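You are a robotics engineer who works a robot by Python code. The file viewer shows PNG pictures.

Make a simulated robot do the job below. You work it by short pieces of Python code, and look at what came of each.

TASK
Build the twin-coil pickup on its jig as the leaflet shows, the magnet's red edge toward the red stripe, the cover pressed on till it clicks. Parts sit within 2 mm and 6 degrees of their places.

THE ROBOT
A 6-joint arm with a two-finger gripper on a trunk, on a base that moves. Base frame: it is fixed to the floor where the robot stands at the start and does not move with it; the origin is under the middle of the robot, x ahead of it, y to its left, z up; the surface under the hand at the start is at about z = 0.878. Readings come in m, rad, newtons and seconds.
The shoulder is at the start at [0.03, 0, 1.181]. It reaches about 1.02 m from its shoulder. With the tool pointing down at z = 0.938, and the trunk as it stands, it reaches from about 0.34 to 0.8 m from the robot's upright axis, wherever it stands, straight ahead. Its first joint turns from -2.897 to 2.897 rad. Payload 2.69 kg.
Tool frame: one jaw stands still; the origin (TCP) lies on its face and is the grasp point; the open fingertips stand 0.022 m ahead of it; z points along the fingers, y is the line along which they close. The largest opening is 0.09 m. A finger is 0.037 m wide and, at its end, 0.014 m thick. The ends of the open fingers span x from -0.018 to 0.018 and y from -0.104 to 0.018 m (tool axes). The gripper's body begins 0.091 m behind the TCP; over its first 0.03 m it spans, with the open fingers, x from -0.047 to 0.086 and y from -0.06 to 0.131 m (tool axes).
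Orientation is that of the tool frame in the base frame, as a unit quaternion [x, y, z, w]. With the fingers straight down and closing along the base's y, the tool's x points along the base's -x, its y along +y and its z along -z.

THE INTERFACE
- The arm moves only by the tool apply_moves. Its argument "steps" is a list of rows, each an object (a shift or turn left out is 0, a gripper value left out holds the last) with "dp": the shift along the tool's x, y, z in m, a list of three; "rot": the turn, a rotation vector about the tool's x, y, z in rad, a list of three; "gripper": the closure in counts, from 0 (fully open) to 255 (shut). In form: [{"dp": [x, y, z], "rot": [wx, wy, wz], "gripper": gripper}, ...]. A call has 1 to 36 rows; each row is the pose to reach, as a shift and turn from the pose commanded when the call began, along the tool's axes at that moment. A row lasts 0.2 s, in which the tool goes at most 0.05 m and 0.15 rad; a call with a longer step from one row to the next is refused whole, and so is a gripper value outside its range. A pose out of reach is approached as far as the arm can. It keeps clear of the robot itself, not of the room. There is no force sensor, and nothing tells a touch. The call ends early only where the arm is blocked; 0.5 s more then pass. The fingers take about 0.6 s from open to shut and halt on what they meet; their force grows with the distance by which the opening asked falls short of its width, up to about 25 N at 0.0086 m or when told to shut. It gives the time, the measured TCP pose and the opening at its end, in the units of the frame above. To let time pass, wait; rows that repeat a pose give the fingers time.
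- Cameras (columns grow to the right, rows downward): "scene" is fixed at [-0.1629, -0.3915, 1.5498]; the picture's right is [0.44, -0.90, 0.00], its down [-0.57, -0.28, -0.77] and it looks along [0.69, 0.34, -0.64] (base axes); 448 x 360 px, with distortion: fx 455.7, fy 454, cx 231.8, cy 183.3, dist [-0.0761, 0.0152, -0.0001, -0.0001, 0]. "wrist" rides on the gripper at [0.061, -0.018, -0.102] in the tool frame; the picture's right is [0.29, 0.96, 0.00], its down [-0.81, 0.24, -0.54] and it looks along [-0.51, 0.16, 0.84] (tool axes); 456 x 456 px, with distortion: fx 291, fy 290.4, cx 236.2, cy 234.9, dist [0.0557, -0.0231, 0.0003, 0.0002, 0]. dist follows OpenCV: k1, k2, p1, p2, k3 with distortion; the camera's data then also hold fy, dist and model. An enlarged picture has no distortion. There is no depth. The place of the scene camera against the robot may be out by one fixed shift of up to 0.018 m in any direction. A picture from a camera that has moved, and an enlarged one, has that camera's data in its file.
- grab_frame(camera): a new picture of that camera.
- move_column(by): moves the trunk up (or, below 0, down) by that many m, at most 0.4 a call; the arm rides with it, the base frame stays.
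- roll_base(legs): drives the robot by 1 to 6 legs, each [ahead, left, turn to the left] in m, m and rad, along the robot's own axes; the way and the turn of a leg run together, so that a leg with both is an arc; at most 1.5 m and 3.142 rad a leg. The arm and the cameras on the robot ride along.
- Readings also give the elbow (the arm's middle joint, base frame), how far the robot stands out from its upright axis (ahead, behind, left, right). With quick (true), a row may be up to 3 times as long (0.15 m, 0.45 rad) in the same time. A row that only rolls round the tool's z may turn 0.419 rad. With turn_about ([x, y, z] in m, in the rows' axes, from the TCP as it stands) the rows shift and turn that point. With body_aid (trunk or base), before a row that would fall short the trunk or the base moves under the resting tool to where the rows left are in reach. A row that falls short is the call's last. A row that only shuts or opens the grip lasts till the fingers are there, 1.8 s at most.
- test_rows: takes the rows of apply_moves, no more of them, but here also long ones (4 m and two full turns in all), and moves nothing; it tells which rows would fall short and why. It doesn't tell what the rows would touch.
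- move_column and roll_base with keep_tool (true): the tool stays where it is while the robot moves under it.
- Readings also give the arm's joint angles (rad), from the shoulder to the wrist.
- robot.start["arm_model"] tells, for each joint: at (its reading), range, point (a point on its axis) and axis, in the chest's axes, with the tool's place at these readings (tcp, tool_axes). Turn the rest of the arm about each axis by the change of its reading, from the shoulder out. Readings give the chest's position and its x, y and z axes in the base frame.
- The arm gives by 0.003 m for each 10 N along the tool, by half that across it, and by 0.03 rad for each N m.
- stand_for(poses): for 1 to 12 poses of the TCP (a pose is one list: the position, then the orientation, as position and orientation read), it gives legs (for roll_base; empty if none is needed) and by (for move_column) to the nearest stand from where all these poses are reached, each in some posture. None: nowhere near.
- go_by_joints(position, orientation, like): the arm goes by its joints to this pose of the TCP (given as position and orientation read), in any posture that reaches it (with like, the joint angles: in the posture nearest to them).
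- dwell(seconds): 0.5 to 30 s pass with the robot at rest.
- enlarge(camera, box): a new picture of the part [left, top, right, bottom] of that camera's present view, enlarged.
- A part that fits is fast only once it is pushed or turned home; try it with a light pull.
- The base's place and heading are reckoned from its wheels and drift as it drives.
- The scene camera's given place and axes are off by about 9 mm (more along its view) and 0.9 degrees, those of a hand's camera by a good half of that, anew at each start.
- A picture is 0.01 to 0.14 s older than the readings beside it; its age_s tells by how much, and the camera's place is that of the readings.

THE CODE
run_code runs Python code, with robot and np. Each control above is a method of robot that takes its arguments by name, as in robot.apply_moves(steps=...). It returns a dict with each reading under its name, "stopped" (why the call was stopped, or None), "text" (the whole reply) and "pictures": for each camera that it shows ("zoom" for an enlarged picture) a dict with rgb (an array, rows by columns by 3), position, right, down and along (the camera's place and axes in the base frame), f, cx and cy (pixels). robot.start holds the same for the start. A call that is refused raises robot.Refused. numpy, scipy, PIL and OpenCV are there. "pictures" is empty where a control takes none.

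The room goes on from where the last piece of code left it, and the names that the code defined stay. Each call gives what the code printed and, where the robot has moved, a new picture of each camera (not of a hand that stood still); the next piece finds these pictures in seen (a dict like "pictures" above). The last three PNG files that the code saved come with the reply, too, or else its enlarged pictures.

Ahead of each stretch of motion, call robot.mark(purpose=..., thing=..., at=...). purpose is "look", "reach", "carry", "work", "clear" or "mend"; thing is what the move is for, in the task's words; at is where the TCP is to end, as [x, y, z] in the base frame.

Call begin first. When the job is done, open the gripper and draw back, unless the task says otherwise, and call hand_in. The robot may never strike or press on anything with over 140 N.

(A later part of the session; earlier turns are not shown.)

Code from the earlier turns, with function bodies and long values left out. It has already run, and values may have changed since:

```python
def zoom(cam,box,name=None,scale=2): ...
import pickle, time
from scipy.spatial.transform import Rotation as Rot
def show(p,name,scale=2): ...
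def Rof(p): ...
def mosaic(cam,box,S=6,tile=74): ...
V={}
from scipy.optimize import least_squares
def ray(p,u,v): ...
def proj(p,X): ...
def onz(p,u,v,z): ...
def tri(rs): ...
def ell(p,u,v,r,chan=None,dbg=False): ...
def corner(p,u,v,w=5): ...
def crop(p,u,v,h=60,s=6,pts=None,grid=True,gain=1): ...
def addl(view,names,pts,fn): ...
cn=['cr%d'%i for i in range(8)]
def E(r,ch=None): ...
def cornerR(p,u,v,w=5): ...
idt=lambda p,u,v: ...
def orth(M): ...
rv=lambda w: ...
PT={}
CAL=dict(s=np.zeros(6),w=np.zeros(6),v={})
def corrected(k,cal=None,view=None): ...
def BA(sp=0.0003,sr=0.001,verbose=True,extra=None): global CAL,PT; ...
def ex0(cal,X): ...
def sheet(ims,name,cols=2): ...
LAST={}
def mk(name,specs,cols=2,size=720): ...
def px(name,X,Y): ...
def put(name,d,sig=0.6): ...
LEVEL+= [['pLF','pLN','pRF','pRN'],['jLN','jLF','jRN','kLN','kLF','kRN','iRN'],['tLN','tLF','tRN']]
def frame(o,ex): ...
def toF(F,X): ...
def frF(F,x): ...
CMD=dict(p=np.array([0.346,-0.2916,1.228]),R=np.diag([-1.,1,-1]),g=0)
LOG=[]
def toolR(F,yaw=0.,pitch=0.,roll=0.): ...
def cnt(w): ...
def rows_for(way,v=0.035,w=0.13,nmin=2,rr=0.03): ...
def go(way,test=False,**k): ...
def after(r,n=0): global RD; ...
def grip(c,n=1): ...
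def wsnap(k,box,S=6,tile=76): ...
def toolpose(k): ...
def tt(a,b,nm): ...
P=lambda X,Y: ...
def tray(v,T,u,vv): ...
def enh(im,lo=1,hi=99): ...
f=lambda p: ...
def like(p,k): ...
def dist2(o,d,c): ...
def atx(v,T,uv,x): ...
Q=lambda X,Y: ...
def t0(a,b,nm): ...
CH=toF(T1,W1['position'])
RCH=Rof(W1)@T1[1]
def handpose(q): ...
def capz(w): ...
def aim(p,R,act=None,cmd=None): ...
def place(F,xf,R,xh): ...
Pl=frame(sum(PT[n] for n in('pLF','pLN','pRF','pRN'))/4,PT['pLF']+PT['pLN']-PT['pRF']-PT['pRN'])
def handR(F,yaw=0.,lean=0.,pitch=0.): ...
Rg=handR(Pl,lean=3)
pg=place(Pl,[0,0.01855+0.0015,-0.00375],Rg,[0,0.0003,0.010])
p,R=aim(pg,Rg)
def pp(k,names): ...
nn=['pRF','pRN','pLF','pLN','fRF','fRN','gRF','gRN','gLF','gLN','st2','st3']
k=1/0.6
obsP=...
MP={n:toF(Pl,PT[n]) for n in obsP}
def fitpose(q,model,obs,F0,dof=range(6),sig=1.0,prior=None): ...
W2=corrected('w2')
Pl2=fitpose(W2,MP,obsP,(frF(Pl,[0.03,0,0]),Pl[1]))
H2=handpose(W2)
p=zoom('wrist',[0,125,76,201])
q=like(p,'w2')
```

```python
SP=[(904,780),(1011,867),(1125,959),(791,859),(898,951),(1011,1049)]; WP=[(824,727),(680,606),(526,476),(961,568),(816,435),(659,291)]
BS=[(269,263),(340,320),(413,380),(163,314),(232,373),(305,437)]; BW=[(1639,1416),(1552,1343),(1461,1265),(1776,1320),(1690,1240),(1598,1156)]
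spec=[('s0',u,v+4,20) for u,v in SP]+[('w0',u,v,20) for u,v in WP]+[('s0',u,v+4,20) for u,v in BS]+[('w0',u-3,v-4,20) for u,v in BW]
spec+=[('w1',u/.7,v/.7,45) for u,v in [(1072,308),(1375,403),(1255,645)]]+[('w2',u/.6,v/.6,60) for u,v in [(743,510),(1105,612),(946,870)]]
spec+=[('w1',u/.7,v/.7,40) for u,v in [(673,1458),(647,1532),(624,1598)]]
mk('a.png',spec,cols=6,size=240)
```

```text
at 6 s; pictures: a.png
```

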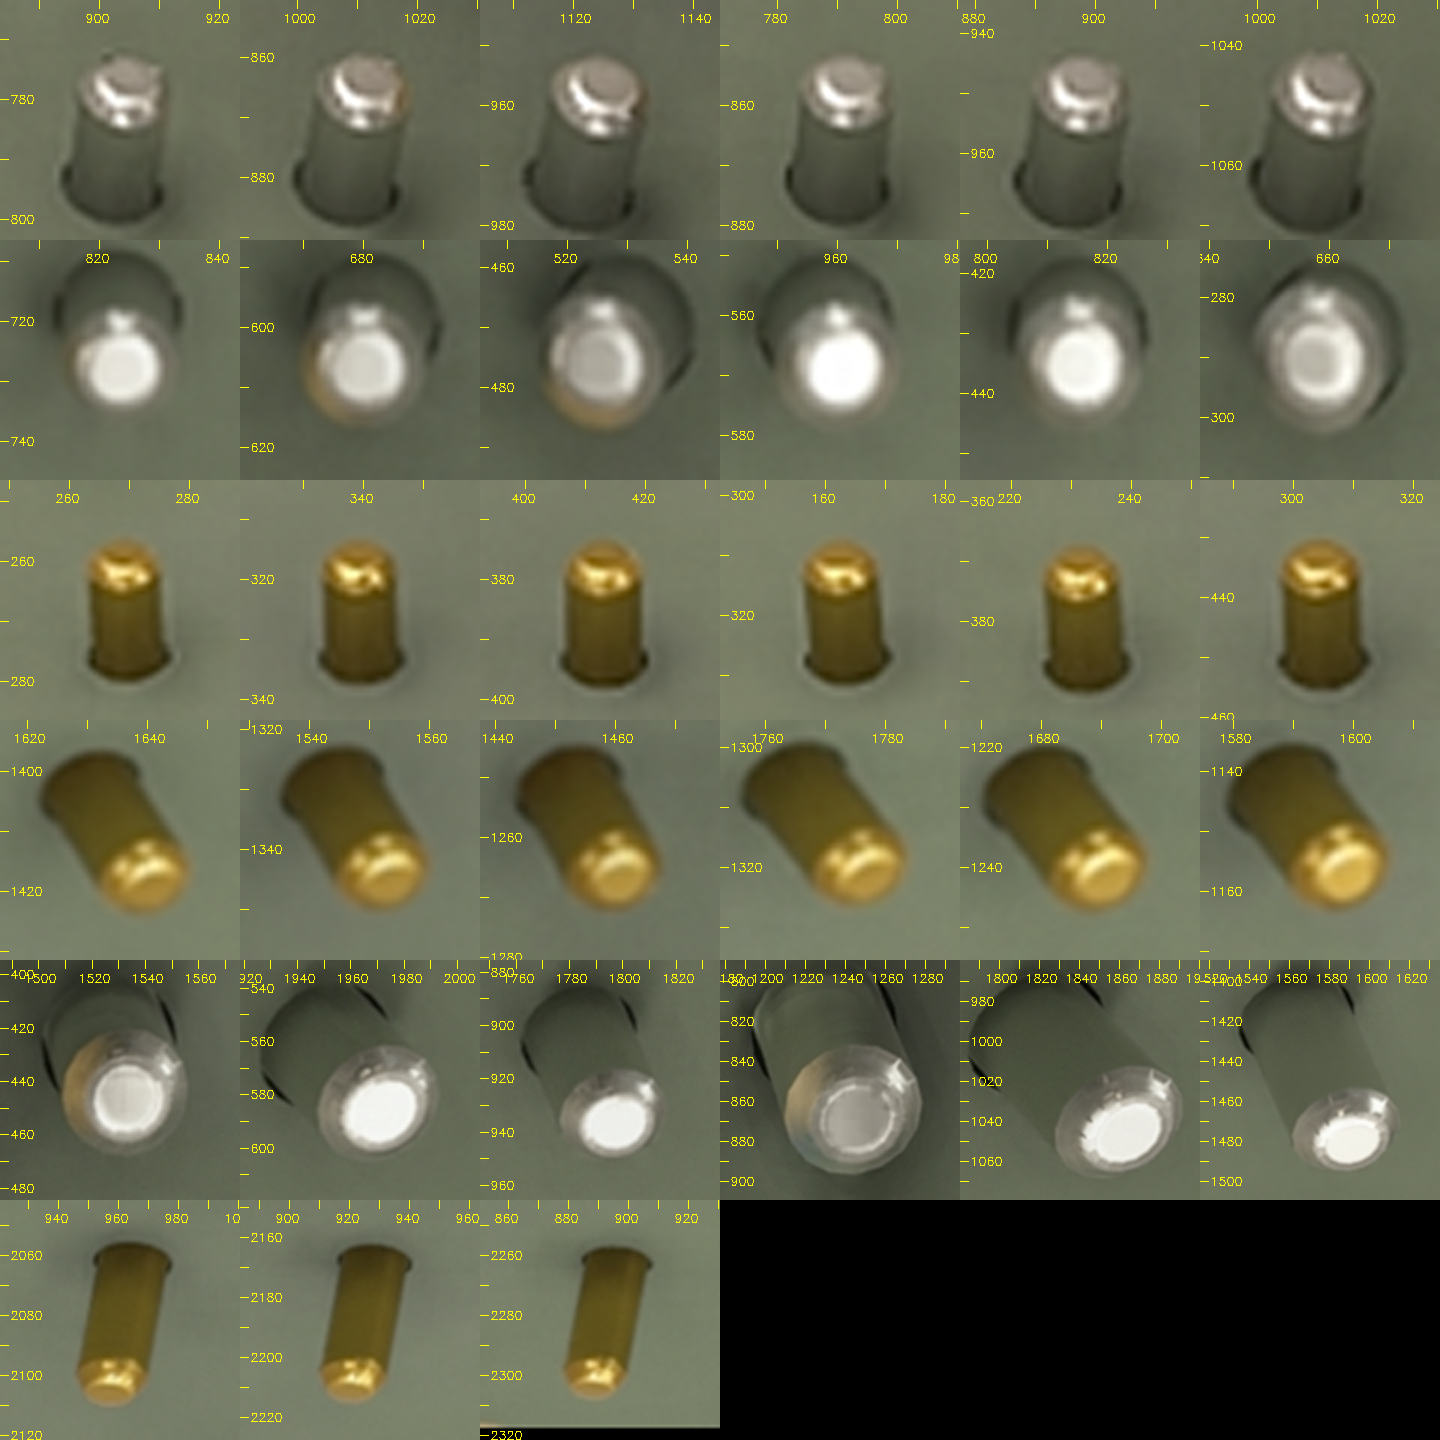

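```python
put('a.png',dict(S0=[(123,78),(121,368)],S1=[(363,75),(362,369)],S2=[(601,79),(602,363),(126,1098),(855,1119)],S3=[(845,77),(843,367)],S4=[(1083,78),(1080,366),(615,1121),(1346,1141)],S5=[(1325,75),(1318,362),(380,1110),(1125,1132)],
  B0=[(124,558),(146,884),(594,1386)],B1=[(359,558),(385,880),(351,1390)],B2=[(603,558),(616,878),(110,1392)],B3=[(840,558),(862,874),],B4=[(1081,563),(1099,877)],B5=[(1319,558),(1343,873)]),sig=0.7)
put('b.png',{}) 
lay=([('w2',int(400/.6)-200,int(1230/.6)-200,720/400)],1,720); LAST['t']=lay
put('t',dict(bRN=(1076-720,1130-720)),sig=1.2)
LEVEL+=[['S%d'%i for i in range(6)],['B%d'%i for i in range(6)]]
sd=BA(sp=0.001,sr=0.002)
def jig():
    return frame((PT['tLF']+PT['tRN']+PT['tLN']+PT['tRF'])/4,PT['st0']+PT['st1']-PT['st2']-PT['st3'])
J=jig(); print(J[0],np.degrees(np.arctan2(J[1][1,0],J[1][0,0])))
for n in ['S%d'%i for i in range(6)]+['B%d'%i for i in range(6)]+['m1','st0','st2']: print(n,np.round(toF(J,PT[n])*1e3,1))
for k in('w0','w1','w2'):
    H=handpose(corrected(k)); print(k,H[0],V[k]['tcp'],V[k].get('cmd',[0])[0], np.round(Rot.from_matrix(H[1]@V[k].get('cmd',[0,np.diag([-1.,1,-1])])[1].T).as_rotvec()*1e3,1))
Pl=frame(sum(PT[n] for n in('pLF','pLN','pRF','pRN'))/4,PT['pLF']+PT['pLN']-PT['pRF']-PT['pRN'])
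MP={n:toF(Pl,PT[n]) for n in obsP}
W2=corrected('w2'); Pl2=fitpose(W2,MP,obsP,(frF(Pl,[0.03,0,0]),Pl[1])); H2=handpose(W2)
print('plate in hand',toF(H2,Pl2[0])*1e3,'plate in old frame',toF(Pl,Pl2[0])*1e3)
S=corrected('s0')
for uv in[(8,377),(920,1225),(1240,1228),(1385,1103)]: print('table edge',toF(J,onz(S,*uv,PT['m1'][2]-0.008))*1e3)
```

```text
cost 52.35929622859698 n 581
scene [ 0.0032 -0.0029 -0.0122 -0.0046  0.0055 -0.012 ] [0.0039 0.0033 0.004  0.0012 0.005  0.0042]
wrist [ 0.0064 -0.0022 -0.0007  0.0046  0.0083  0.0045] [0.0014 0.0024 0.0033 0.0016 0.0038 0.0054]
w0 [ 0.09  0.35 -0.43  2.55  1.04  0.84]
w1 [-0.3   0.58  0.91 -0.19 -0.81  0.14]
w2 [ 0.23 -0.95 -0.48  0.   -1.01 -1.09]
s0 rms 0.45 []
w0 rms 0.43 [('pRN', np.float64(1.4))]
w1 rms 0.47 []
w2 rms 0.55 []
[ 0.4797 -0.1616  0.9224] 66.04452931572163
S0 [-124.7   24.9  -21.6]
S1 [-169.6   24.8  -21.6]
S2 [-214.6   24.8  -21.6]
S3 [-124.7   74.9  -21.6]
S4 [-169.7   74.5  -21.7]
S5 [-214.6   74.6  -21.6]
B0 [214.9  24.9 -21.7]
B1 [170.   24.9 -21.7]
B2 [125.   24.9 -21.7]
B3 [214.9  74.9 -21.7]
B4 [169.9  74.8 -21.7]
B5 [124.9  74.9 -21.7]
m1 [ 94.6 104.8 -30.1]
st0 [ 50.2  36.8 -29.7]
st2 [-49.8  26.8 -29.7]
w0 [ 0.3465 -0.2913  1.2283] [ 0.3474 -0.2914  1.2268] 0 [2.5 1.  0.7]
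w1 [ 0.3963 -0.3298  0.9814] [ 0.3966 -0.3312  0.9793] [ 0.3962 -0.3325  0.9796] [-2.1  3.4 -2. ]
w2 [ 0.3929 -0.3288  0.9134] [ 0.3936 -0.3298  0.9122] [ 0.3942 -0.331   0.9125] [ 0.6 -1.1  0.7]
fit rms px 1.27 delta [ 0.17 -3.75 -0.19  0.73 -2.55 -4.05]
plate in hand [-30.7921 -24.3301   3.7689] plate in old frame [30.1667 -3.7518 -0.1912]
table edge [236.2085 132.0694 -38.0647]
table edge [-231.9314  128.3453  -38.0647]
table edge [-289.2243   60.0798  -38.0647]
table edge [-290.1657   -5.1056  -38.0647]
at 6 s; pictures: none, as the robot has not moved
```

```python
ACT=H2
Pl2=frame(Pl2[0],Pl2[1][:,0])
Rg=handR(Pl2,lean=3)
pg=place(Pl2,[-0.007,0.01855+0.0007,-0.00375],Rg,[0,0.0003,0.010])
p,R=aim(pg,Rg); print((p-CMD['p'])@CMD['R']*1e3)
robot.mark(purpose='reach',thing='base plate',at=[float(x) for x in p])
d=(p-CMD['p'])@CMD['R']
mid=CMD['p']+CMD['R']@[d[0]*0.3,d[1]*0.7,d[2]]
r=go([(mid,R,cnt(0.0398),0.004),(p,R,None,0.007)])
wsnap('w3',[90,90,250,300]); show(V['w3'],'a.png',1)
```

```text
[-23.9431  -5.5515  -1.5838]
rows 6 t 7.1 stopped None pos [0.408, -0.3095, 0.9153] pos-cmd mm [-0.7  1.7  1.4] rot mrad [-0.4  4.6 -1.1] width 0.04
at 7 s; pictures: scene, wrist, a.png
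```

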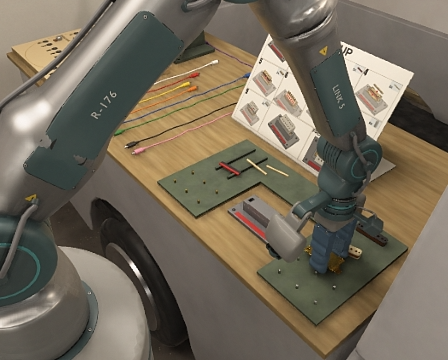

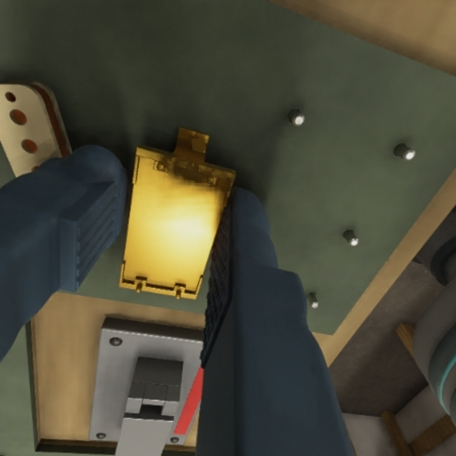

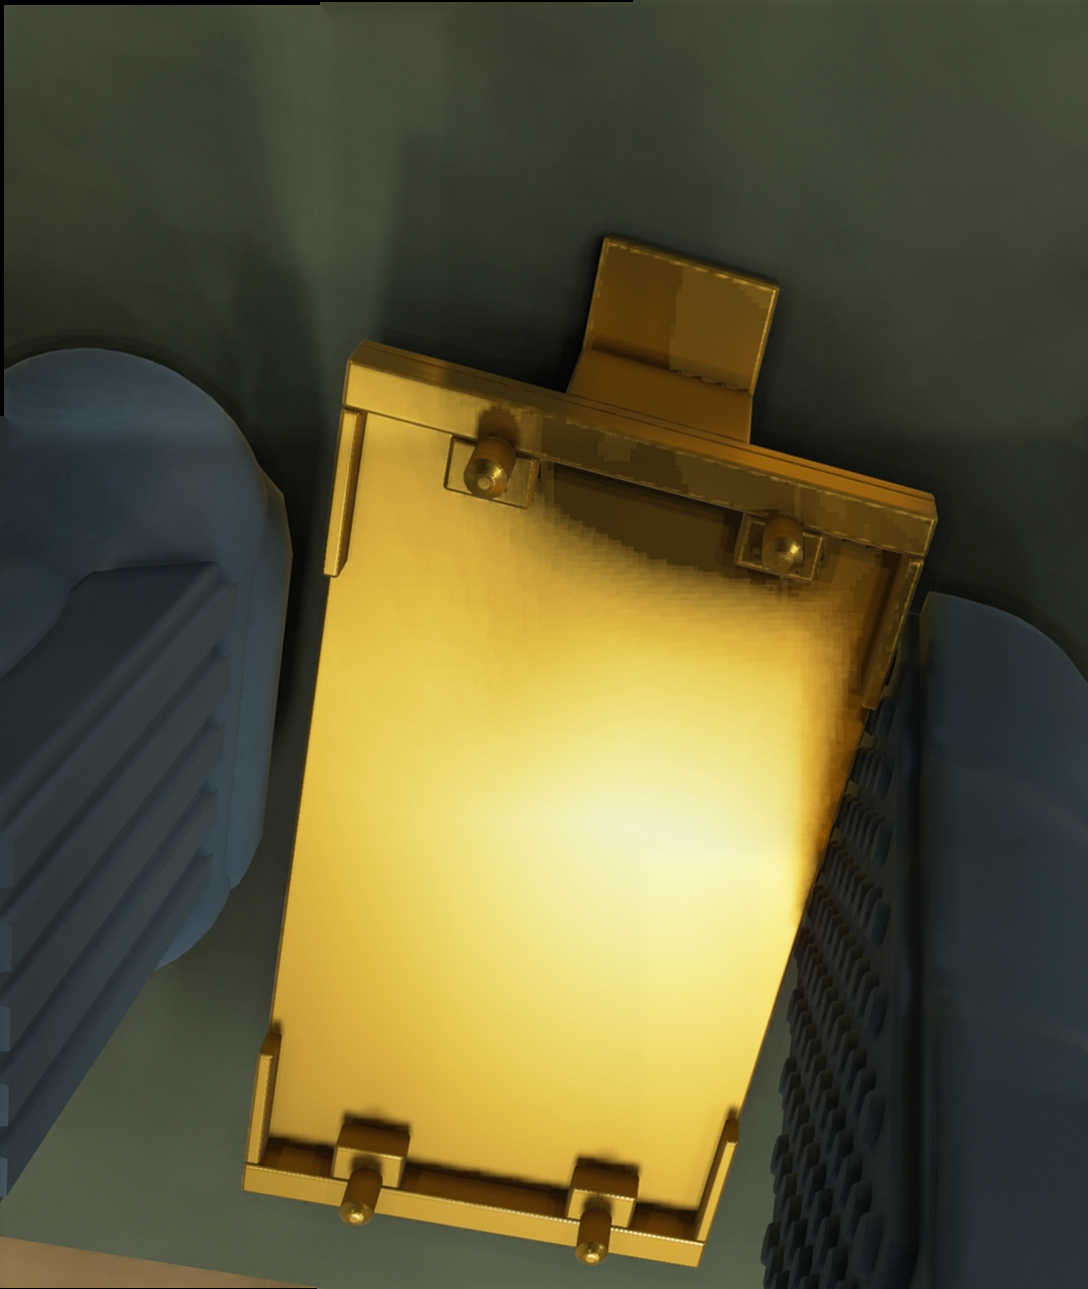

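```python
MP={n:np.array(v)/1e3 for n,v in dict(pRF=(-34.4,-18.55,0),pRN=(-34.4,18.55,0),pLF=(34.4,-18.55,0),pLN=(34.4,18.55,0),fRF=(-42,-6,-14.9),fRN=(-42,6,-14.9),gRF=(-30.9,-9.25,4.2),gRN=(-30.9,9.25,4.2),gLF=(30.9,-9.25,4.2),gLN=(30.9,9.25,4.2)).items()}
def handcam(k):
    "view k as a camera in the hand frame"
    q=dict(V[k]); q.update(position=CH.copy(),right=RCH[0],down=RCH[1],along=RCH[2]); return q
FL=np.diag([-1.,1,-1])
def rep(F): print('in hand mm',np.round(F[0]*1e3,2),'deg',np.round(Rot.from_matrix(F[1]@FL).as_rotvec(degrees=True),2))
o=dict(pRF=(347,361),pRN=(938,518),pLF=(243,1190),pLN=(698,1268),fRF=(604,239),fRN=(779,290),gRF=(484,481),gRN=(783,553),gLF=(355,1216),gLN=(592,1255))
PH=fitpose(handcam('w3'),MP,o,(np.array([-0.007,-0.019,0.005]),FL)); rep(PH)
print(frF(PH,[[-0.02,0.01855,-0.00375],[0.01,0.01855,-0.00375],[0,-0.01855,-0.00375]])*1e3,capz(0.037))
```

```text
fit rms px 1.10 delta [  0.28   0.18  -1.05 -58.07  -6.92  -4.67]
in hand mm [ -7.28 -18.82   6.05] deg [ 3.33 -0.4   0.27]
[[ 12.6064  -0.4313  11.0152]
 [-17.3926  -0.5653  10.8036]
 [ -7.2124 -37.5577   8.7217]] 0.0077328263611515236
at 7 s; pictures: none, as the robot has not moved
```

```python
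p=CMD['p']+CMD['R']@[0,-0.0005,0.0007]
r=go([(p,None,cnt(0.038))],nmin=1)
r=grip(cnt(0.030))
up=CMD['p']+[0,0,0.045]
robot.mark(purpose='carry',thing='base plate',at=[float(x) for x in up])
r=go([(up,None,None,0.015)])
wsnap('w4',[100,110,250,310]); show(V['w4'],'a.png',1)
```

```text
rows 1 t 8.0 stopped None pos [0.4092, -0.3114, 0.9132] pos-cmd mm [ 0.  -0.   0.1] rot mrad [ 5.6 -1.  -1.3] width 0.0382
rows 1 t 9.2 stopped None pos [0.4094, -0.3116, 0.9132] pos-cmd mm [ 0.2 -0.2  0.1] rot mrad [ 2.9 -0.4 -1.2] width 0.0364
rows 4 t 10.5 stopped None pos [0.4076, -0.3106, 0.9575] pos-cmd mm [-1.6  0.8 -0.6] rot mrad [ 2.9 -0.4 -1.2] width 0.0364
at 10 s; pictures: scene, wrist, a.png
```

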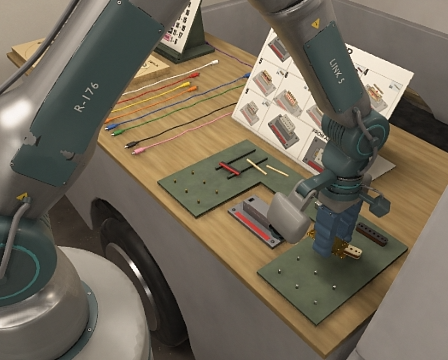

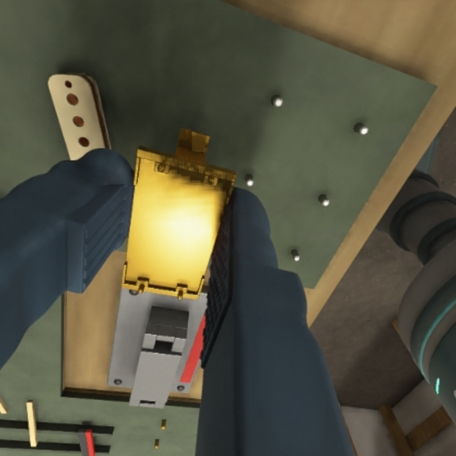

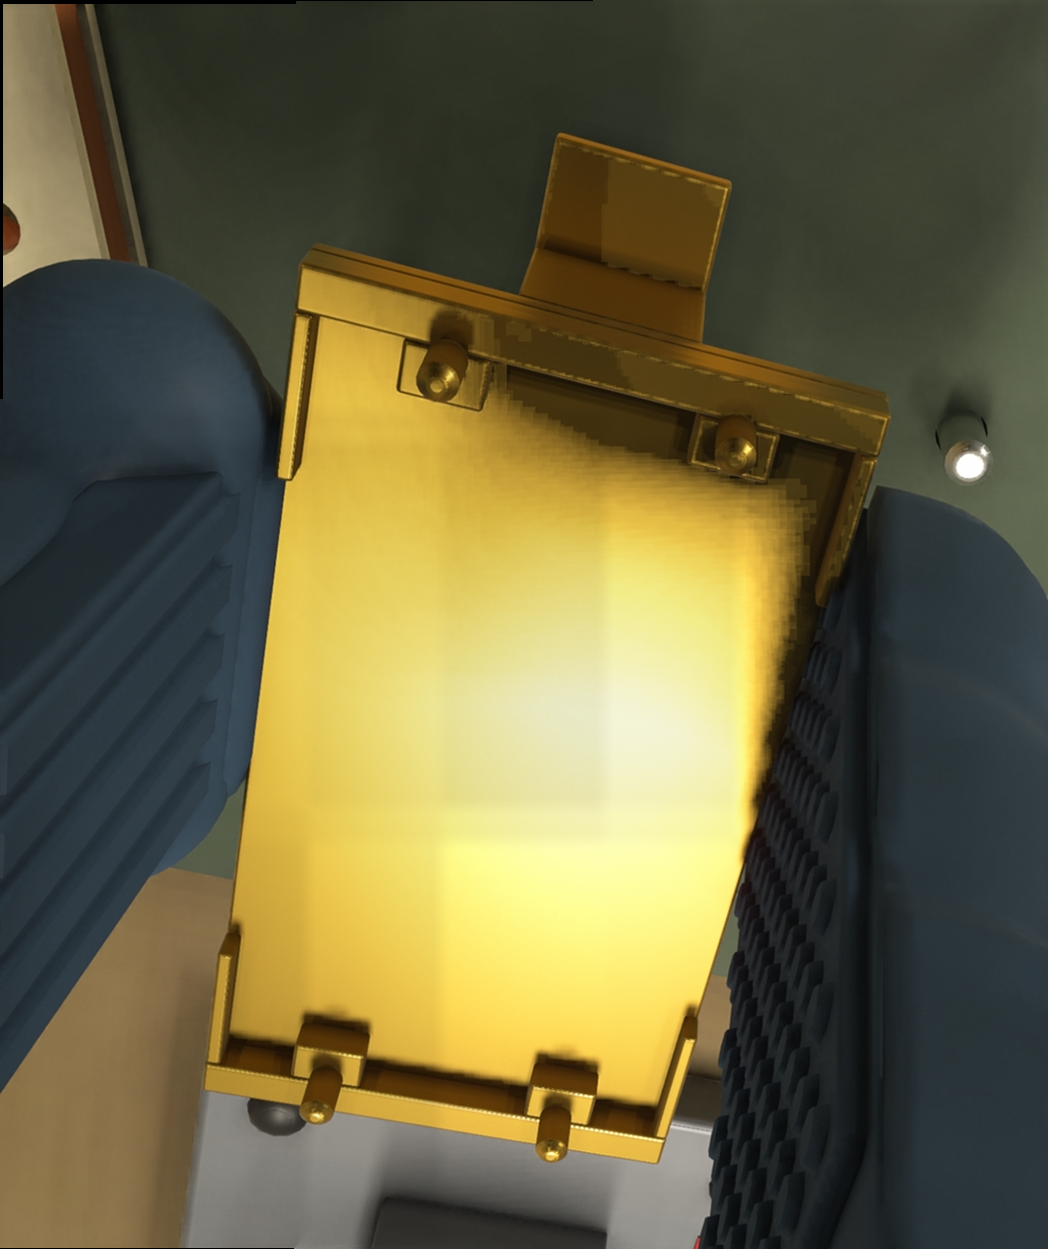

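```python
o=dict(pRF=(300,265),pRN=(890,416),pLF=(204,1089),pLN=(659,1164),fRF=(558,137),fRN=(731,186),gRF=(438,384),gRN=(735,452),gLF=(316,1115),gLN=(552,1153))
PH=fitpose(handcam('w4'),MP,o,PH); rep(PH)
def hand_for(F,xf,PH,Rf=np.eye(3)):
    "hand pose that puts the held part (pose PH in the hand) at xf, Rf in frame F"
    R=F[1]@Rf@PH[1].T; return frF(F,xf)-R@PH[0],R
OFF=np.array([-0.0006,0.002,0.0011])   # typical hand minus command
def aim0(p,R): return np.asarray(p)-OFF,R
h=hand_for(J,[0,0,0.0045+0.012+0.002],PH); p,R=aim0(*h)
robot.mark(purpose='carry',thing='base plate',at=[float(x) for x in p])
r=go([(p+[0,0,0.011],R,None,0.03),(p,R,None,0.008)])
wsnap('w5',[60,0,330,420]); show(V['w5'],'a.png',0.6)
p_=zoom('scene',[235,175,310,235],'b.png')
```

```text
fit rms px 1.29 delta [ 0.16  0.72  0.17  3.26  5.47 10.33]
in hand mm [ -7.44 -18.09   5.93] deg [ 3.14 -0.07 -0.32]
rows 9 t 12.6 stopped None pos [0.4585, -0.1619, 0.9484] pos-cmd mm [-2.6  1.2  1.7] rot mrad [1.7 2.4 3.3] width 0.0364
at 13 s; pictures: scene, wrist, a.png, b.png
```

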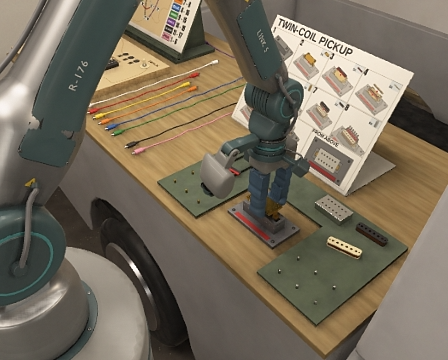

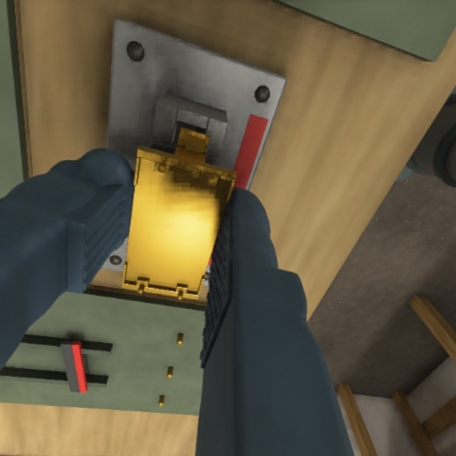

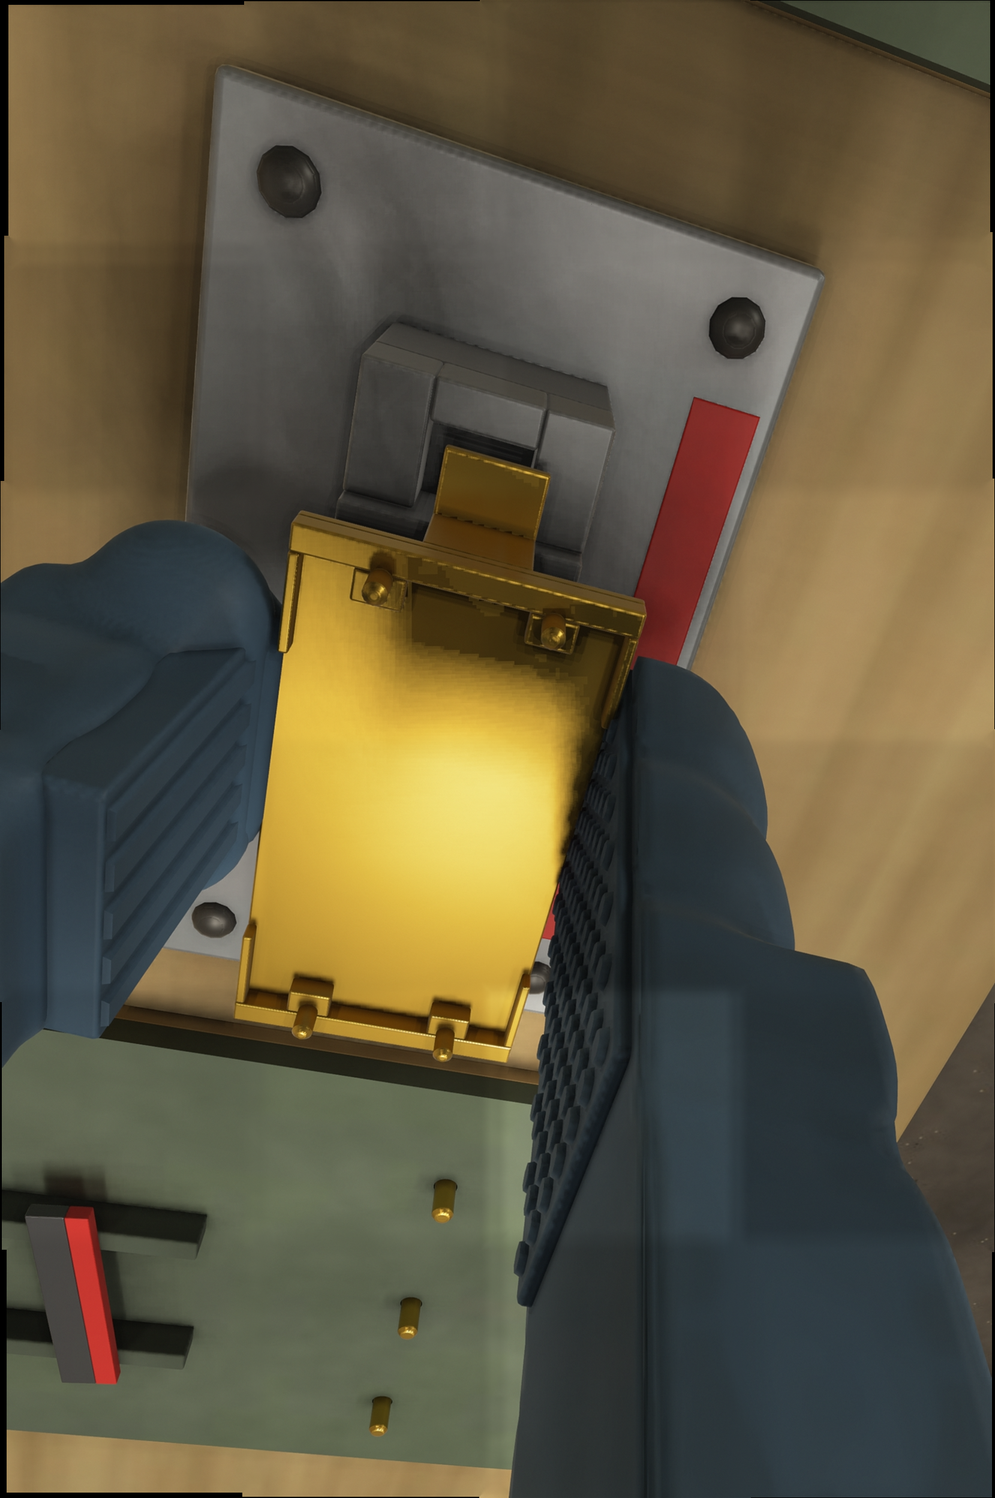

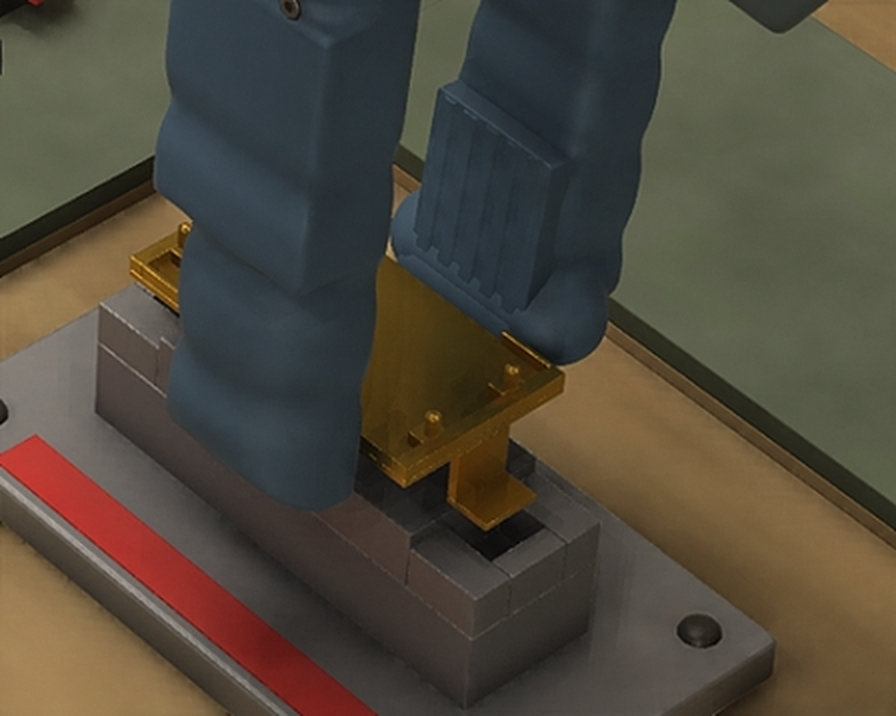

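```python
k=1/0.6
mk('a.png',[('w5',420*k,420*k,180,None,1.8),('w5',570*k,480*k,180,None,1.8),('w5',725*k,385*k,130),('w5',410*k,1305*k,240)])
p_=zoom('scene',[285,50,345,100],'b.png')
```

```text
at 13 s; pictures: a.png, b.png
```

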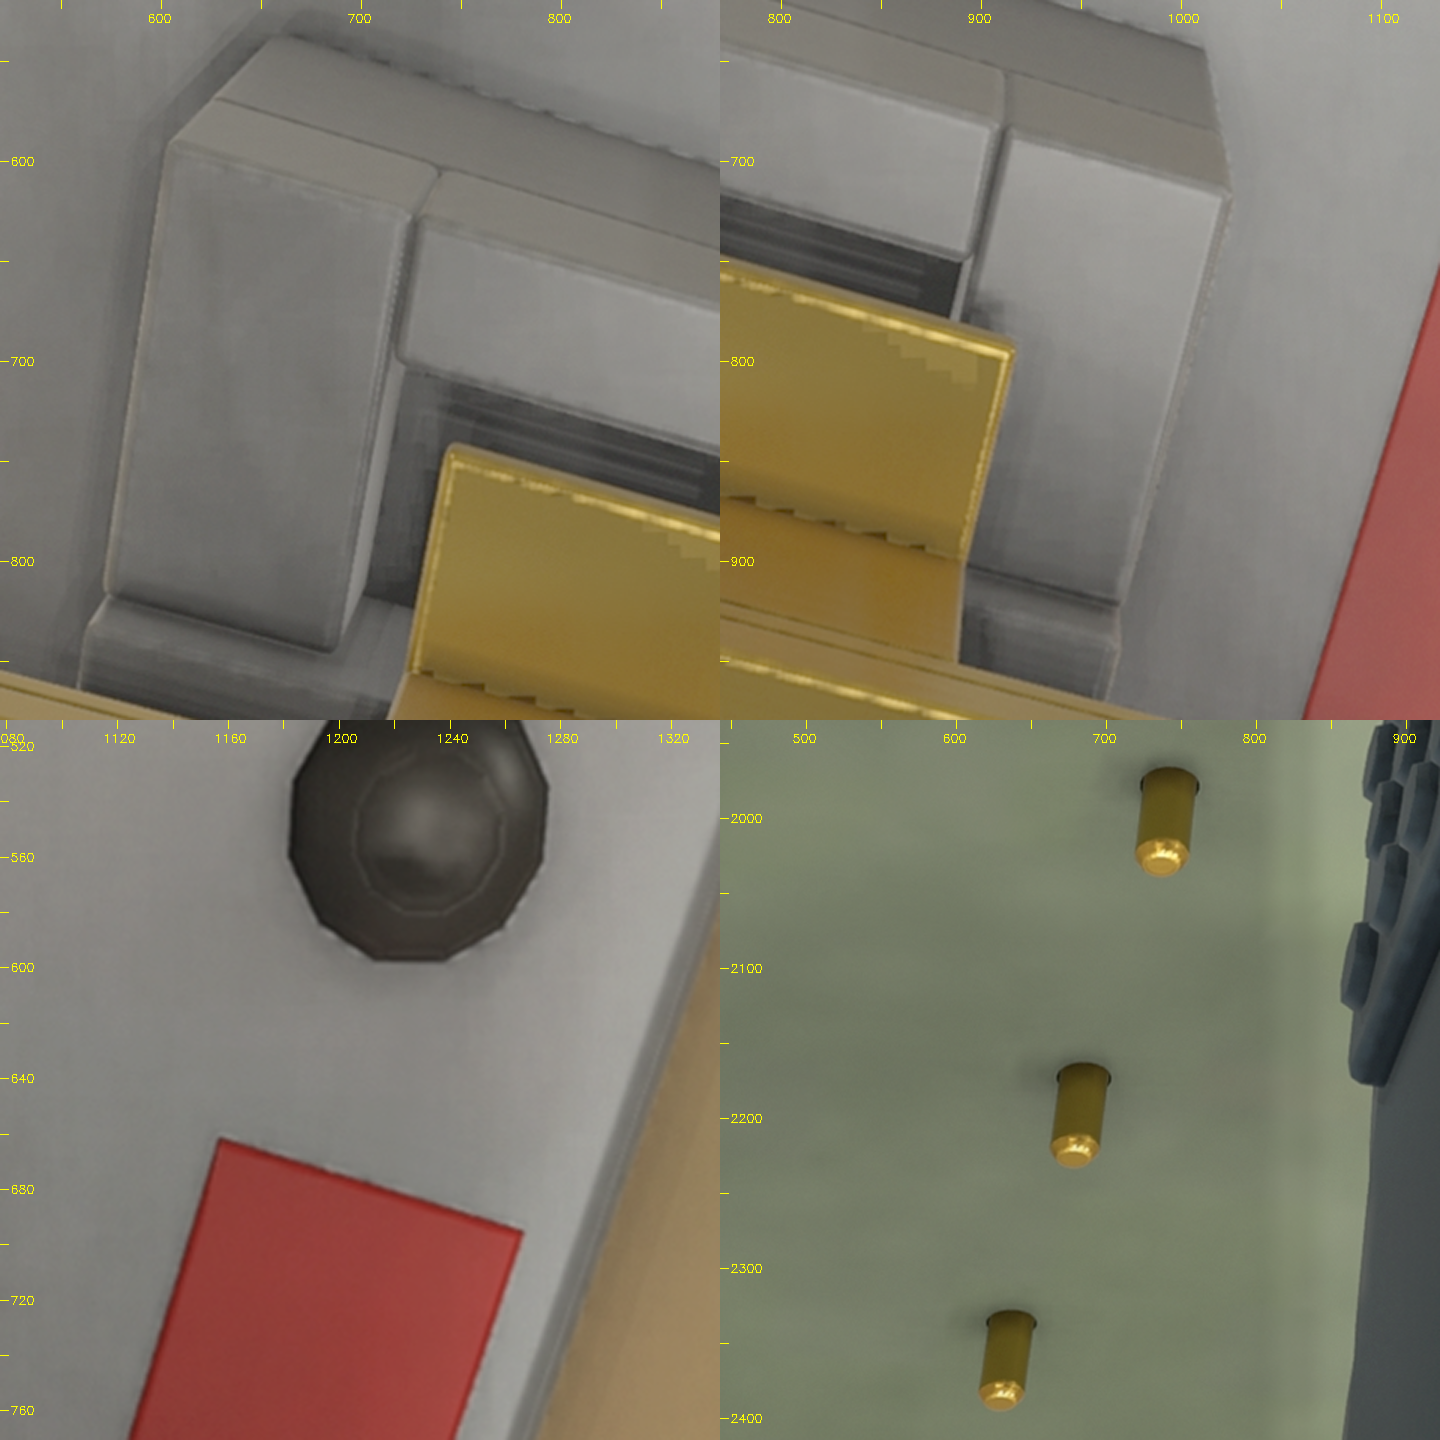

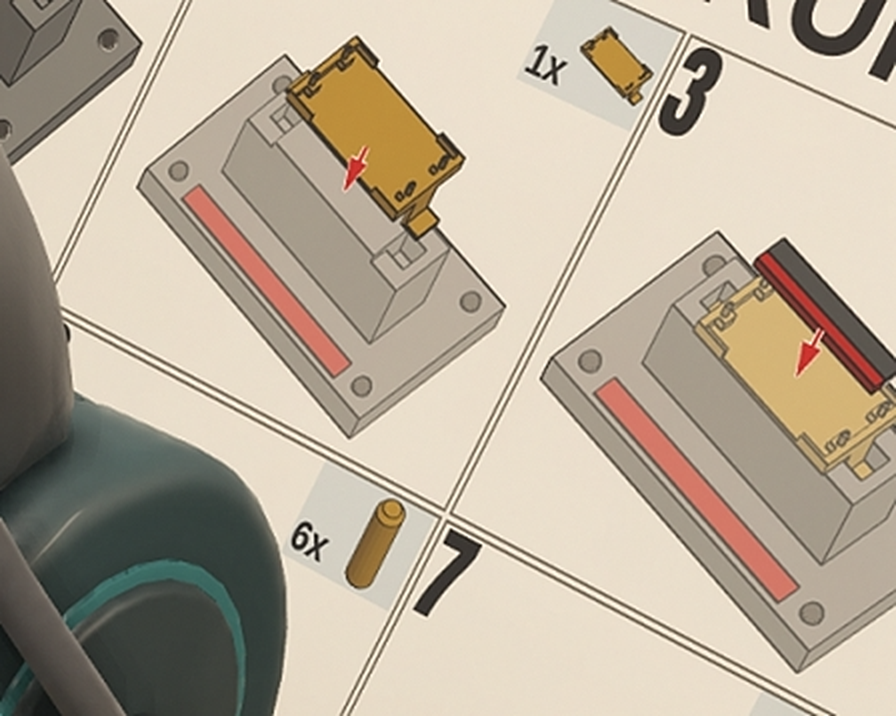

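```python
put('a.png',dict(jRF=(168,146),jRN=(1232,197),kRF=(394,360),kRN=(968,262),iRF=(336,655),tRF=(85,630),tRN=(1121,645),bRN=(1203,47),st2=(218,1140),st3=(524,1235)),sig=2.0)
put('a.png',dict(B2=(1161,866),B1=(1073,1157),B0=(1000,1400)),sig=0.8)
t=time.time(); sd=BA(sp=0.001,sr=0.002); print(time.time()-t)
J=jig()
def hand(k):
    H=handpose(corrected(k)); c=V[k]['cmd']; print(k,'hand-cmd mm',np.round((H[0]-c[0])*1e3,2),'mrad',np.round(Rot.from_matrix(H[1]@c[1].T).as_rotvec()*1e3,1)); return H
ACT=hand('w5')
def inF(F,H,PH):
    p=toF(F,frF(H,PH[0])); R=F[1].T@H[1]@PH[1]; print('part at mm',np.round(p*1e3,2),'deg',np.round(Rot.from_matrix(R).as_rotvec(degrees=True),2)); return p,R
pj=inF(J,ACT,PH)
print(frF(pj,[MP['fRF'],MP['fRN'],[0.042,-0.006,-0.0149],[0.042,0.006,-0.0149]])*1e3)
for n in 'jLN jLF jRN jRF tLN tLF tRN tRF kLN kLF kRN kRF iRN iRF'.split(): print(n,np.round(toF(J,PT[n])*1e3,2))
print(proj(handcam('w5'),frF(PH,[MP['fRF'],MP['fRN']])),px('a.png',449,455),px('a.png',1016,354))
```

```text
cost 55.84736060529157 n 613
scene [ 0.0015 -0.0029 -0.0115 -0.0045  0.008  -0.0103] [0.003  0.0033 0.0036 0.0012 0.0038 0.0032]
wrist [ 0.0067 -0.0022 -0.0005  0.0039  0.0066  0.0067] [0.0012 0.0024 0.0033 0.0015 0.003  0.0041]
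w0 [ 0.1   0.33 -0.61  2.29  1.44  0.55]
w1 [-0.13  0.34  0.77 -1.03 -0.73 -0.14]
w2 [ 0.42 -1.19 -0.67 -0.37 -0.79 -1.4 ]
w5 [-0.36  0.4   0.45  1.78 -0.3   0.59]
s0 rms 0.46 []
w0 rms 0.43 [('pRN', np.float64(1.4))]
w1 rms 0.48 []
w2 rms 0.56 []
w5 rms 0.88 []
8.94115662574768
w5 hand-cmd mm [-2.2   2.27  2.11] mrad [ 1.8  3.8 -0.1]
part at mm [-0.32  2.29 19.78] deg [ 0.24 -0.01  0.17]
[[-42.3     -3.7666   4.8485]
 [-42.3353   8.2333   4.8986]
 [ 41.6997  -3.5193   4.8615]
 [ 41.6643   8.4806   4.9117]]
jLN [47.65 14.82 -3.06]
jLF [ 47.84 -14.85  -3.11]
jRN [-47.62  14.73  -3.1 ]
jRF [-47.62 -14.93  -3.12]
tLN [31.58 14.74  0.01]
tLF [ 31.85 -14.54  -0.01]
tRN [-31.78  14.74   0.02]
tRF [-31.65 -14.94  -0.01]
kLN [43.    6.27 -3.13]
kLF [43.14 -6.4  -3.14]
kRN [-42.94   6.18  -3.07]
kRF [-42.8   -6.46  -3.1 ]
iRN [-32.03   6.56  -3.1 ]
iRF [-32.15  -6.6   -3.1 ]
[[742.4757 745.6206]
 [918.151  795.0587]] ('w5', (744.25, 747.25)) ('w5', (917.75, 796.75))
at 13 s; pictures: none, as the robot has not moved
```

```python
p,R=aim(*hand_for(J,[0,-0.00008,0.0129],PH))
r=go([(p+[0,0,0.003],R,None,0.003),(p,R,None,0.003)])
def localize(k,obs,sig=1.0,verbose=True):
    "pose of wrist view k from mapped landmarks"
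    names=list(obs); X=np.array([PT[n] if isinstance(n,str) else frF(J,np.array(n)/1e3) for n in names]); U=np.array([obs[n] for n in names],float)
    sg=np.array([sig.get(n,1.) for n in names])[:,None] if isinstance(sig,dict) else sig
    def f(x):
        cal=dict(CAL); cal['v']={k:x}; return np.r_[((proj(corrected(k,cal),X)-U)/sg).ravel(),x/([0.001]*3+[0.002]*3)]
    s=least_squares(f,np.zeros(6),x_scale=1e-3,loss='soft_l1',f_scale=2.); CAL['v'][k]=s.x; VD[k]=s.x
    if verbose: print('loc',np.round(s.x*1e3,2),'res',{(n if isinstance(n,str) else i):round(float(e),1) for i,(n,e) in enumerate(zip(names,np.linalg.norm(proj(corrected(k),X)-U,axis=1)))})
    return hand(k)
VD={}
def picks(name,d): return {n:px(name,*v)[1] for n,v in d.items()}
wsnap('w6',[135,85,275,420])
q=pp('w6',['jRF','jRN','st2','st3','B1'])
mk('a.png',[('w6',q[0][0]+80,q[0][1]+100,180,None,1.8),('w6',q[1][0]-80,q[1][1]+60,180,None,1.8),('w6',*(q[2]+q[3])/2,130),('w6',*q[4],260)])
```

```text
rows 4 t 13.6 stopped None pos [0.4617, -0.1615, 0.9416] pos-cmd mm [-1.7  2.2  1.8] rot mrad [-0.1 -3.1 -2.7] width 0.0364
at 14 s; pictures: scene, wrist, a.png
```

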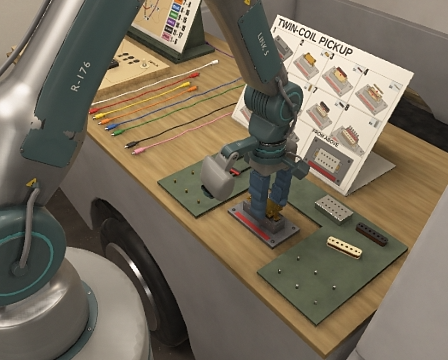

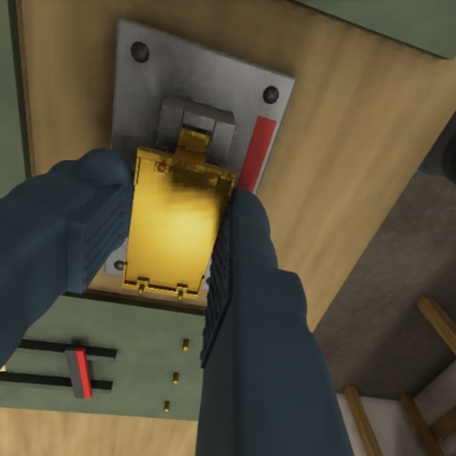

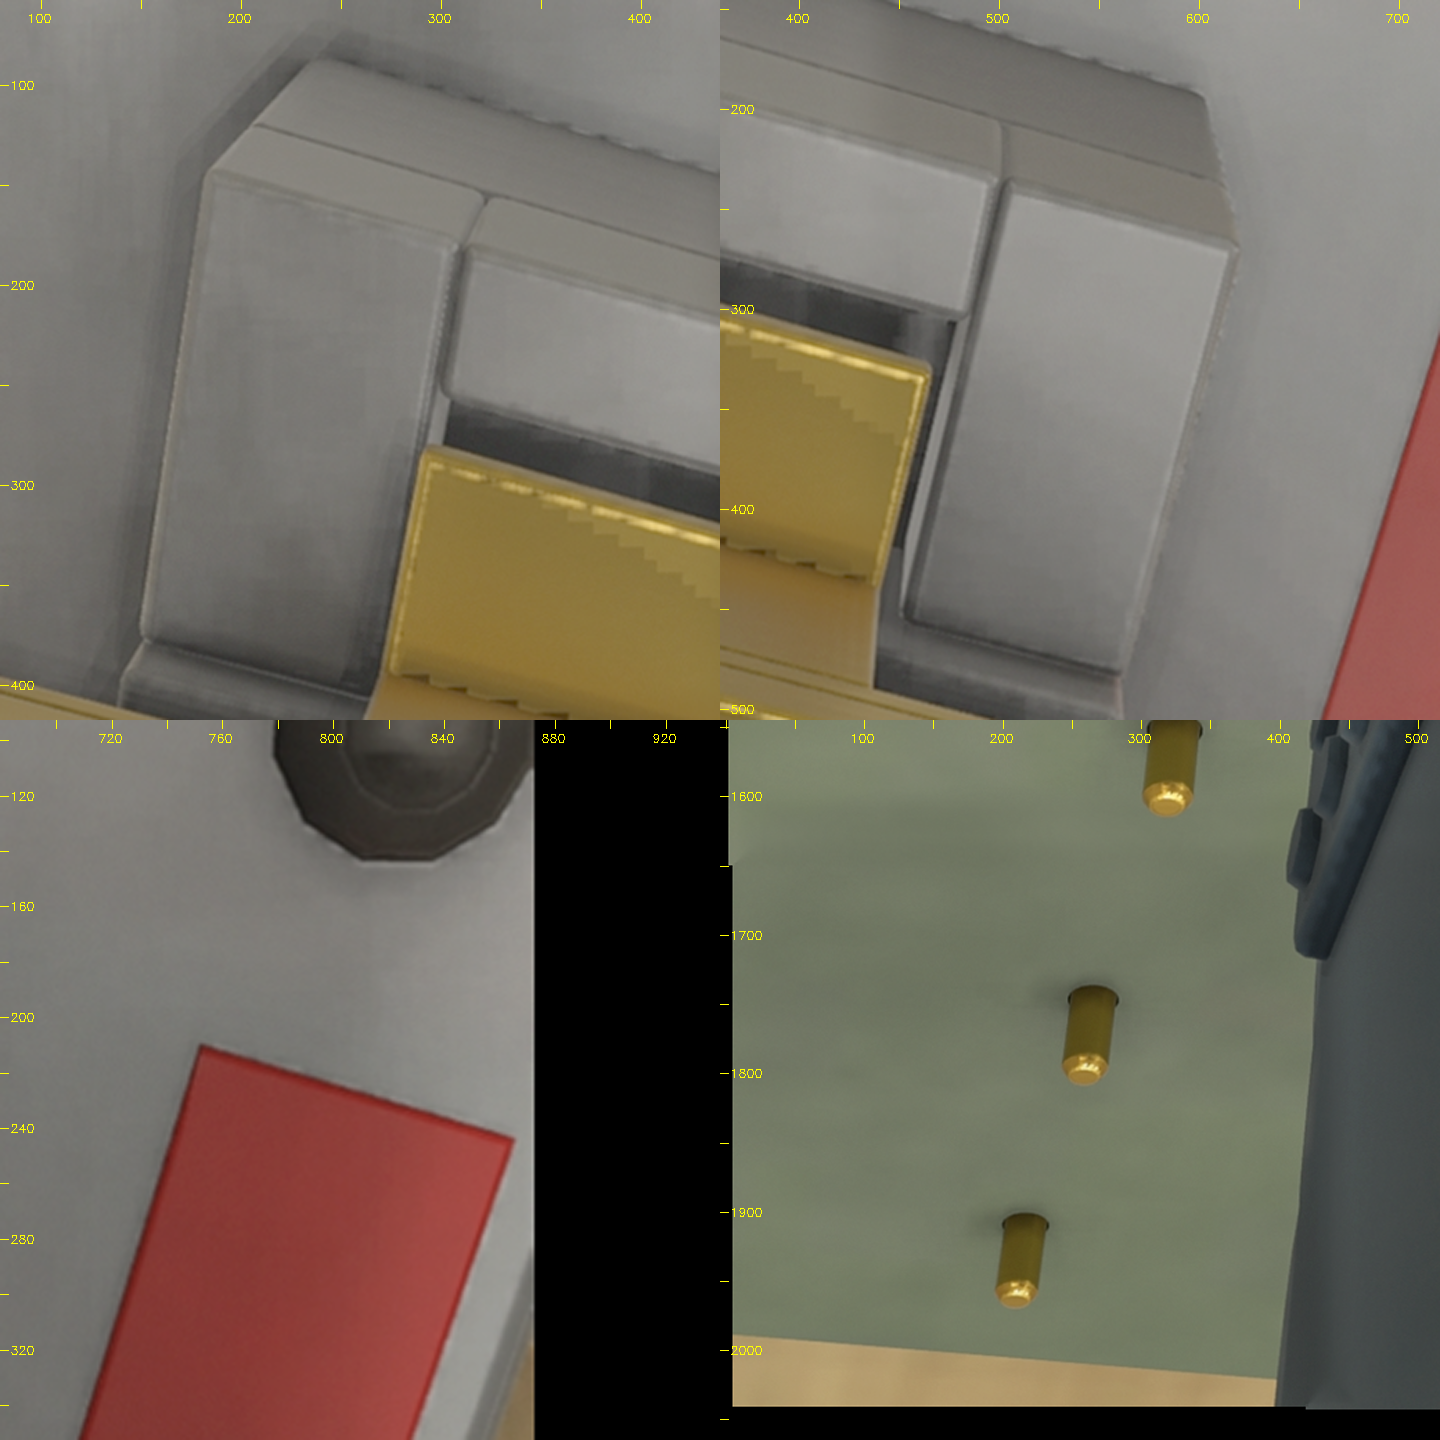

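```python
o=picks('a.png',dict(jRF=(206,176),jRN=(1240,246),kRF=(440,394),kRN=(966,323),iRN=(900,620),tRF=(123,676),bRN=(1203,95),st2=(200,1046),st3=(515,1141),B2=(1166,804),B1=(1084,1076),B0=(1015,1300)))
ACT=localize('w6',o,1.5)
pj=inF(J,ACT,PH)
print(frF(pj,[MP['fRF'],MP['fRN'],[0.042,-0.006,-0.0149],[0.042,0.006,-0.0149]])*1e3)
print(proj(handcam('w6'),frF(PH,[MP['fRF'],MP['fRN']])),px('a.png',422,458),px('a.png',932,374))
```

```text
loc [-0.03 -0.46  0.87 -0.08  0.41 -0.84] res {'jRF': 1.7, 'jRN': 1.6, 'kRF': 0.8, 'kRN': 2.9, 'iRN': 1.6, 'tRF': 0.2, 'bRN': 1.0, 'st2': 0.4, 'st3': 0.3, 'B2': 1.4, 'B1': 0.6, 'B0': 0.7}
w6 hand-cmd mm [-1.43  2.71  3.33] mrad [ 0.2 -2.6 -6.6]
part at mm [ 0.61 -0.7  14.24] deg [-0.37 -0.06 -0.38]
[[-41.4081  -6.5214  -0.6703]
 [-41.3294   5.4781  -0.7483]
 [ 42.59    -7.0716  -0.5753]
 [ 42.6687   4.9279  -0.6532]]
[[290.9196 284.2302]
 [466.5949 333.6683]] ('w6', (290.75, 286.75)) ('w6', (466.75, 332.75))
at 14 s; pictures: none, as the robot has not moved
```

```python
AM=robot.start['arm_model']; JI=[0,1,3,4,5,6]
CHP=np.array([0.0024,-0.0017,1.1813]); CHR=np.array(robot.start['chest axes']).T
def fk(q,jac=False):
    R=np.eye(3); t=np.zeros(3); ax=[];pt=[]
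    for i,j in enumerate(JI):
        a=np.array(AM['axis'][j]); a=a/np.linalg.norm(a); c=np.array(AM['point'][j])
        ax.append(R@a); pt.append(R@c+t)
        Q=rv(a*(q[i]-AM['at'][j])); t=R@(c-Q@c)+t; R=R@Q
    p=R@np.array(AM['tcp'])+t; Rt=R@orth(np.array(AM['tool_axes']).T)
    P_=CHP+CHR@p; R_=orth(CHR)@Rt
    if not jac: return P_,R_
    Jm=np.array([np.r_[CHR@np.cross(a,p-c),CHR@a] for a,c in zip(ax,pt)]).T
    return P_,R_,Jm
def ik(p,R,q0):
    q=np.array(q0,float)
    for i in range(60):
        P_,R_,Jm=fk(q,True); e=np.r_[p-P_,Rot.from_matrix(R@R_.T).as_rotvec()]
        dq=np.linalg.solve(Jm.T@Jm+1e-7*np.eye(6),Jm.T@e); q+=dq*min(1,0.3/(np.abs(dq).max()+1e-12))
        if np.abs(dq).max()<1e-7: break
    return q
qn=np.array(RD['joint angles'])[JI]; print(qn,RD['chest position'],RD['chest axes'])
prev=np.array(AM['at'])[JI]
vt={round(float(V[k]['cmd'][0].sum()),6):k for k in V if 'cmd' in V[k] and k!='tmp'}
for t_,cp,cR,mp,mR,w_ in LOG:
    qc=ik(cp,cR,qn); qm=ik(mp,mR,qn); k=vt.get(round(float(cp.sum()),6))
    s='t %.1f dq %s read-cmd %s'%(t_,np.round((qc-prev)*1e3,0),np.round((qm-qc)*1e3,1))
    if k in CAL['v']: s+=' %s seen-cmd %s'%(k,np.round((ik(*handpose(corrected(k)),qn)-qc)*1e3,1))
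    print(s); prev=qc
print(qc,qm)
```

```text
[ 0.36   0.597  2.065  0.005  0.525 -1.506] [0.0042, -0.0016, 1.1807] [[1.0, 0.0, -0.0029], [0.0, 1.0, 0.0009], [0.0029, -0.0009, 1.0]]
t 4.2 dq [   -7.   488.    62.    -0.  -550. -1155.] read-cmd [-4.4 -0.   1.1 -6.8 -0.  12.2] w1 seen-cmd [-6.  -5.2  4.3 -6.9  1.7 16.7]
t 5.6 dq [ -6. 148. -30. -25. -70.  22.] read-cmd [-1.8 -1.8  5.6 -3.5 -5.5  3.8] w2 seen-cmd [-0.9 -4.4  8.1  2.8 -3.9  0.9]
t 7.1 dq [-51.  -5.   5.  -5.   2.  62.] read-cmd [-3.2 -4.1  3.1 -5.6  4.4  9.2]
t 8.0 dq [-0.  2. -2. -0. -0.  0.] read-cmd [ 2.4  0.9 -2.3  9.9  4.1 -9.9]
t 9.2 dq [0. 0. 0. 0. 0. 0.] read-cmd [ 1.3  0.8 -2.2  5.1  2.8 -4.6]
t 10.5 dq [ -0. -91.   3.   4.  88.  -5.] read-cmd [ 2.  -0.9  4.6  4.2 -2.3 -4.2]
t 12.6 dq [-318.  -20.   95.   30.  -71.  307.] read-cmd [-0.1 -6.6  7.   1.1  2.5 -4.1] w5 seen-cmd [-2.6 -7.   6.   1.   5.2  1.8]
t 13.6 dq [ -1.  17.  -4.  -0. -16.   4.] read-cmd [-2.5 -8.3  9.9  2.5 -4.6  3. ] w6 seen-cmd [ -3.6 -11.2   9.2   3.2  -0.5   7.3]
[ 0.3617  0.6139  2.0451  0.0034  0.5333 -1.5091] [ 0.3592  0.6056  2.0549  0.0059  0.5287 -1.5061]
at 14 s; pictures: none, as the robot has not moved
```

```python
p,R=aim(*hand_for(J,[0,-0.00008,0.0105],PH))
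r=go([(p+[0,0,0.003],R,None,0.001),(p,R,None,0.002)])
wsnap('w7',[135,85,285,420])
def sheetR(k):
    q=pp(k,['jRF','jRN','st2','st3','B1'])
    mk('a.png',[(k,q[0][0]+80,q[0][1]+100,180,None,1.8),(k,q[1][0]-80,q[1][1]+60,180,None,1.8),(k,*(q[2]+q[3])/2,130),(k,*q[4],260)])
sheetR('w7')
```

```text
rows 4 t 15.0 stopped None pos [0.4621, -0.1628, 0.9364] pos-cmd mm [-0.5  1.3  0.3] rot mrad [-1.5 -2.4 -1.9] width 0.0364
at 15 s; pictures: scene, wrist, a.png
```

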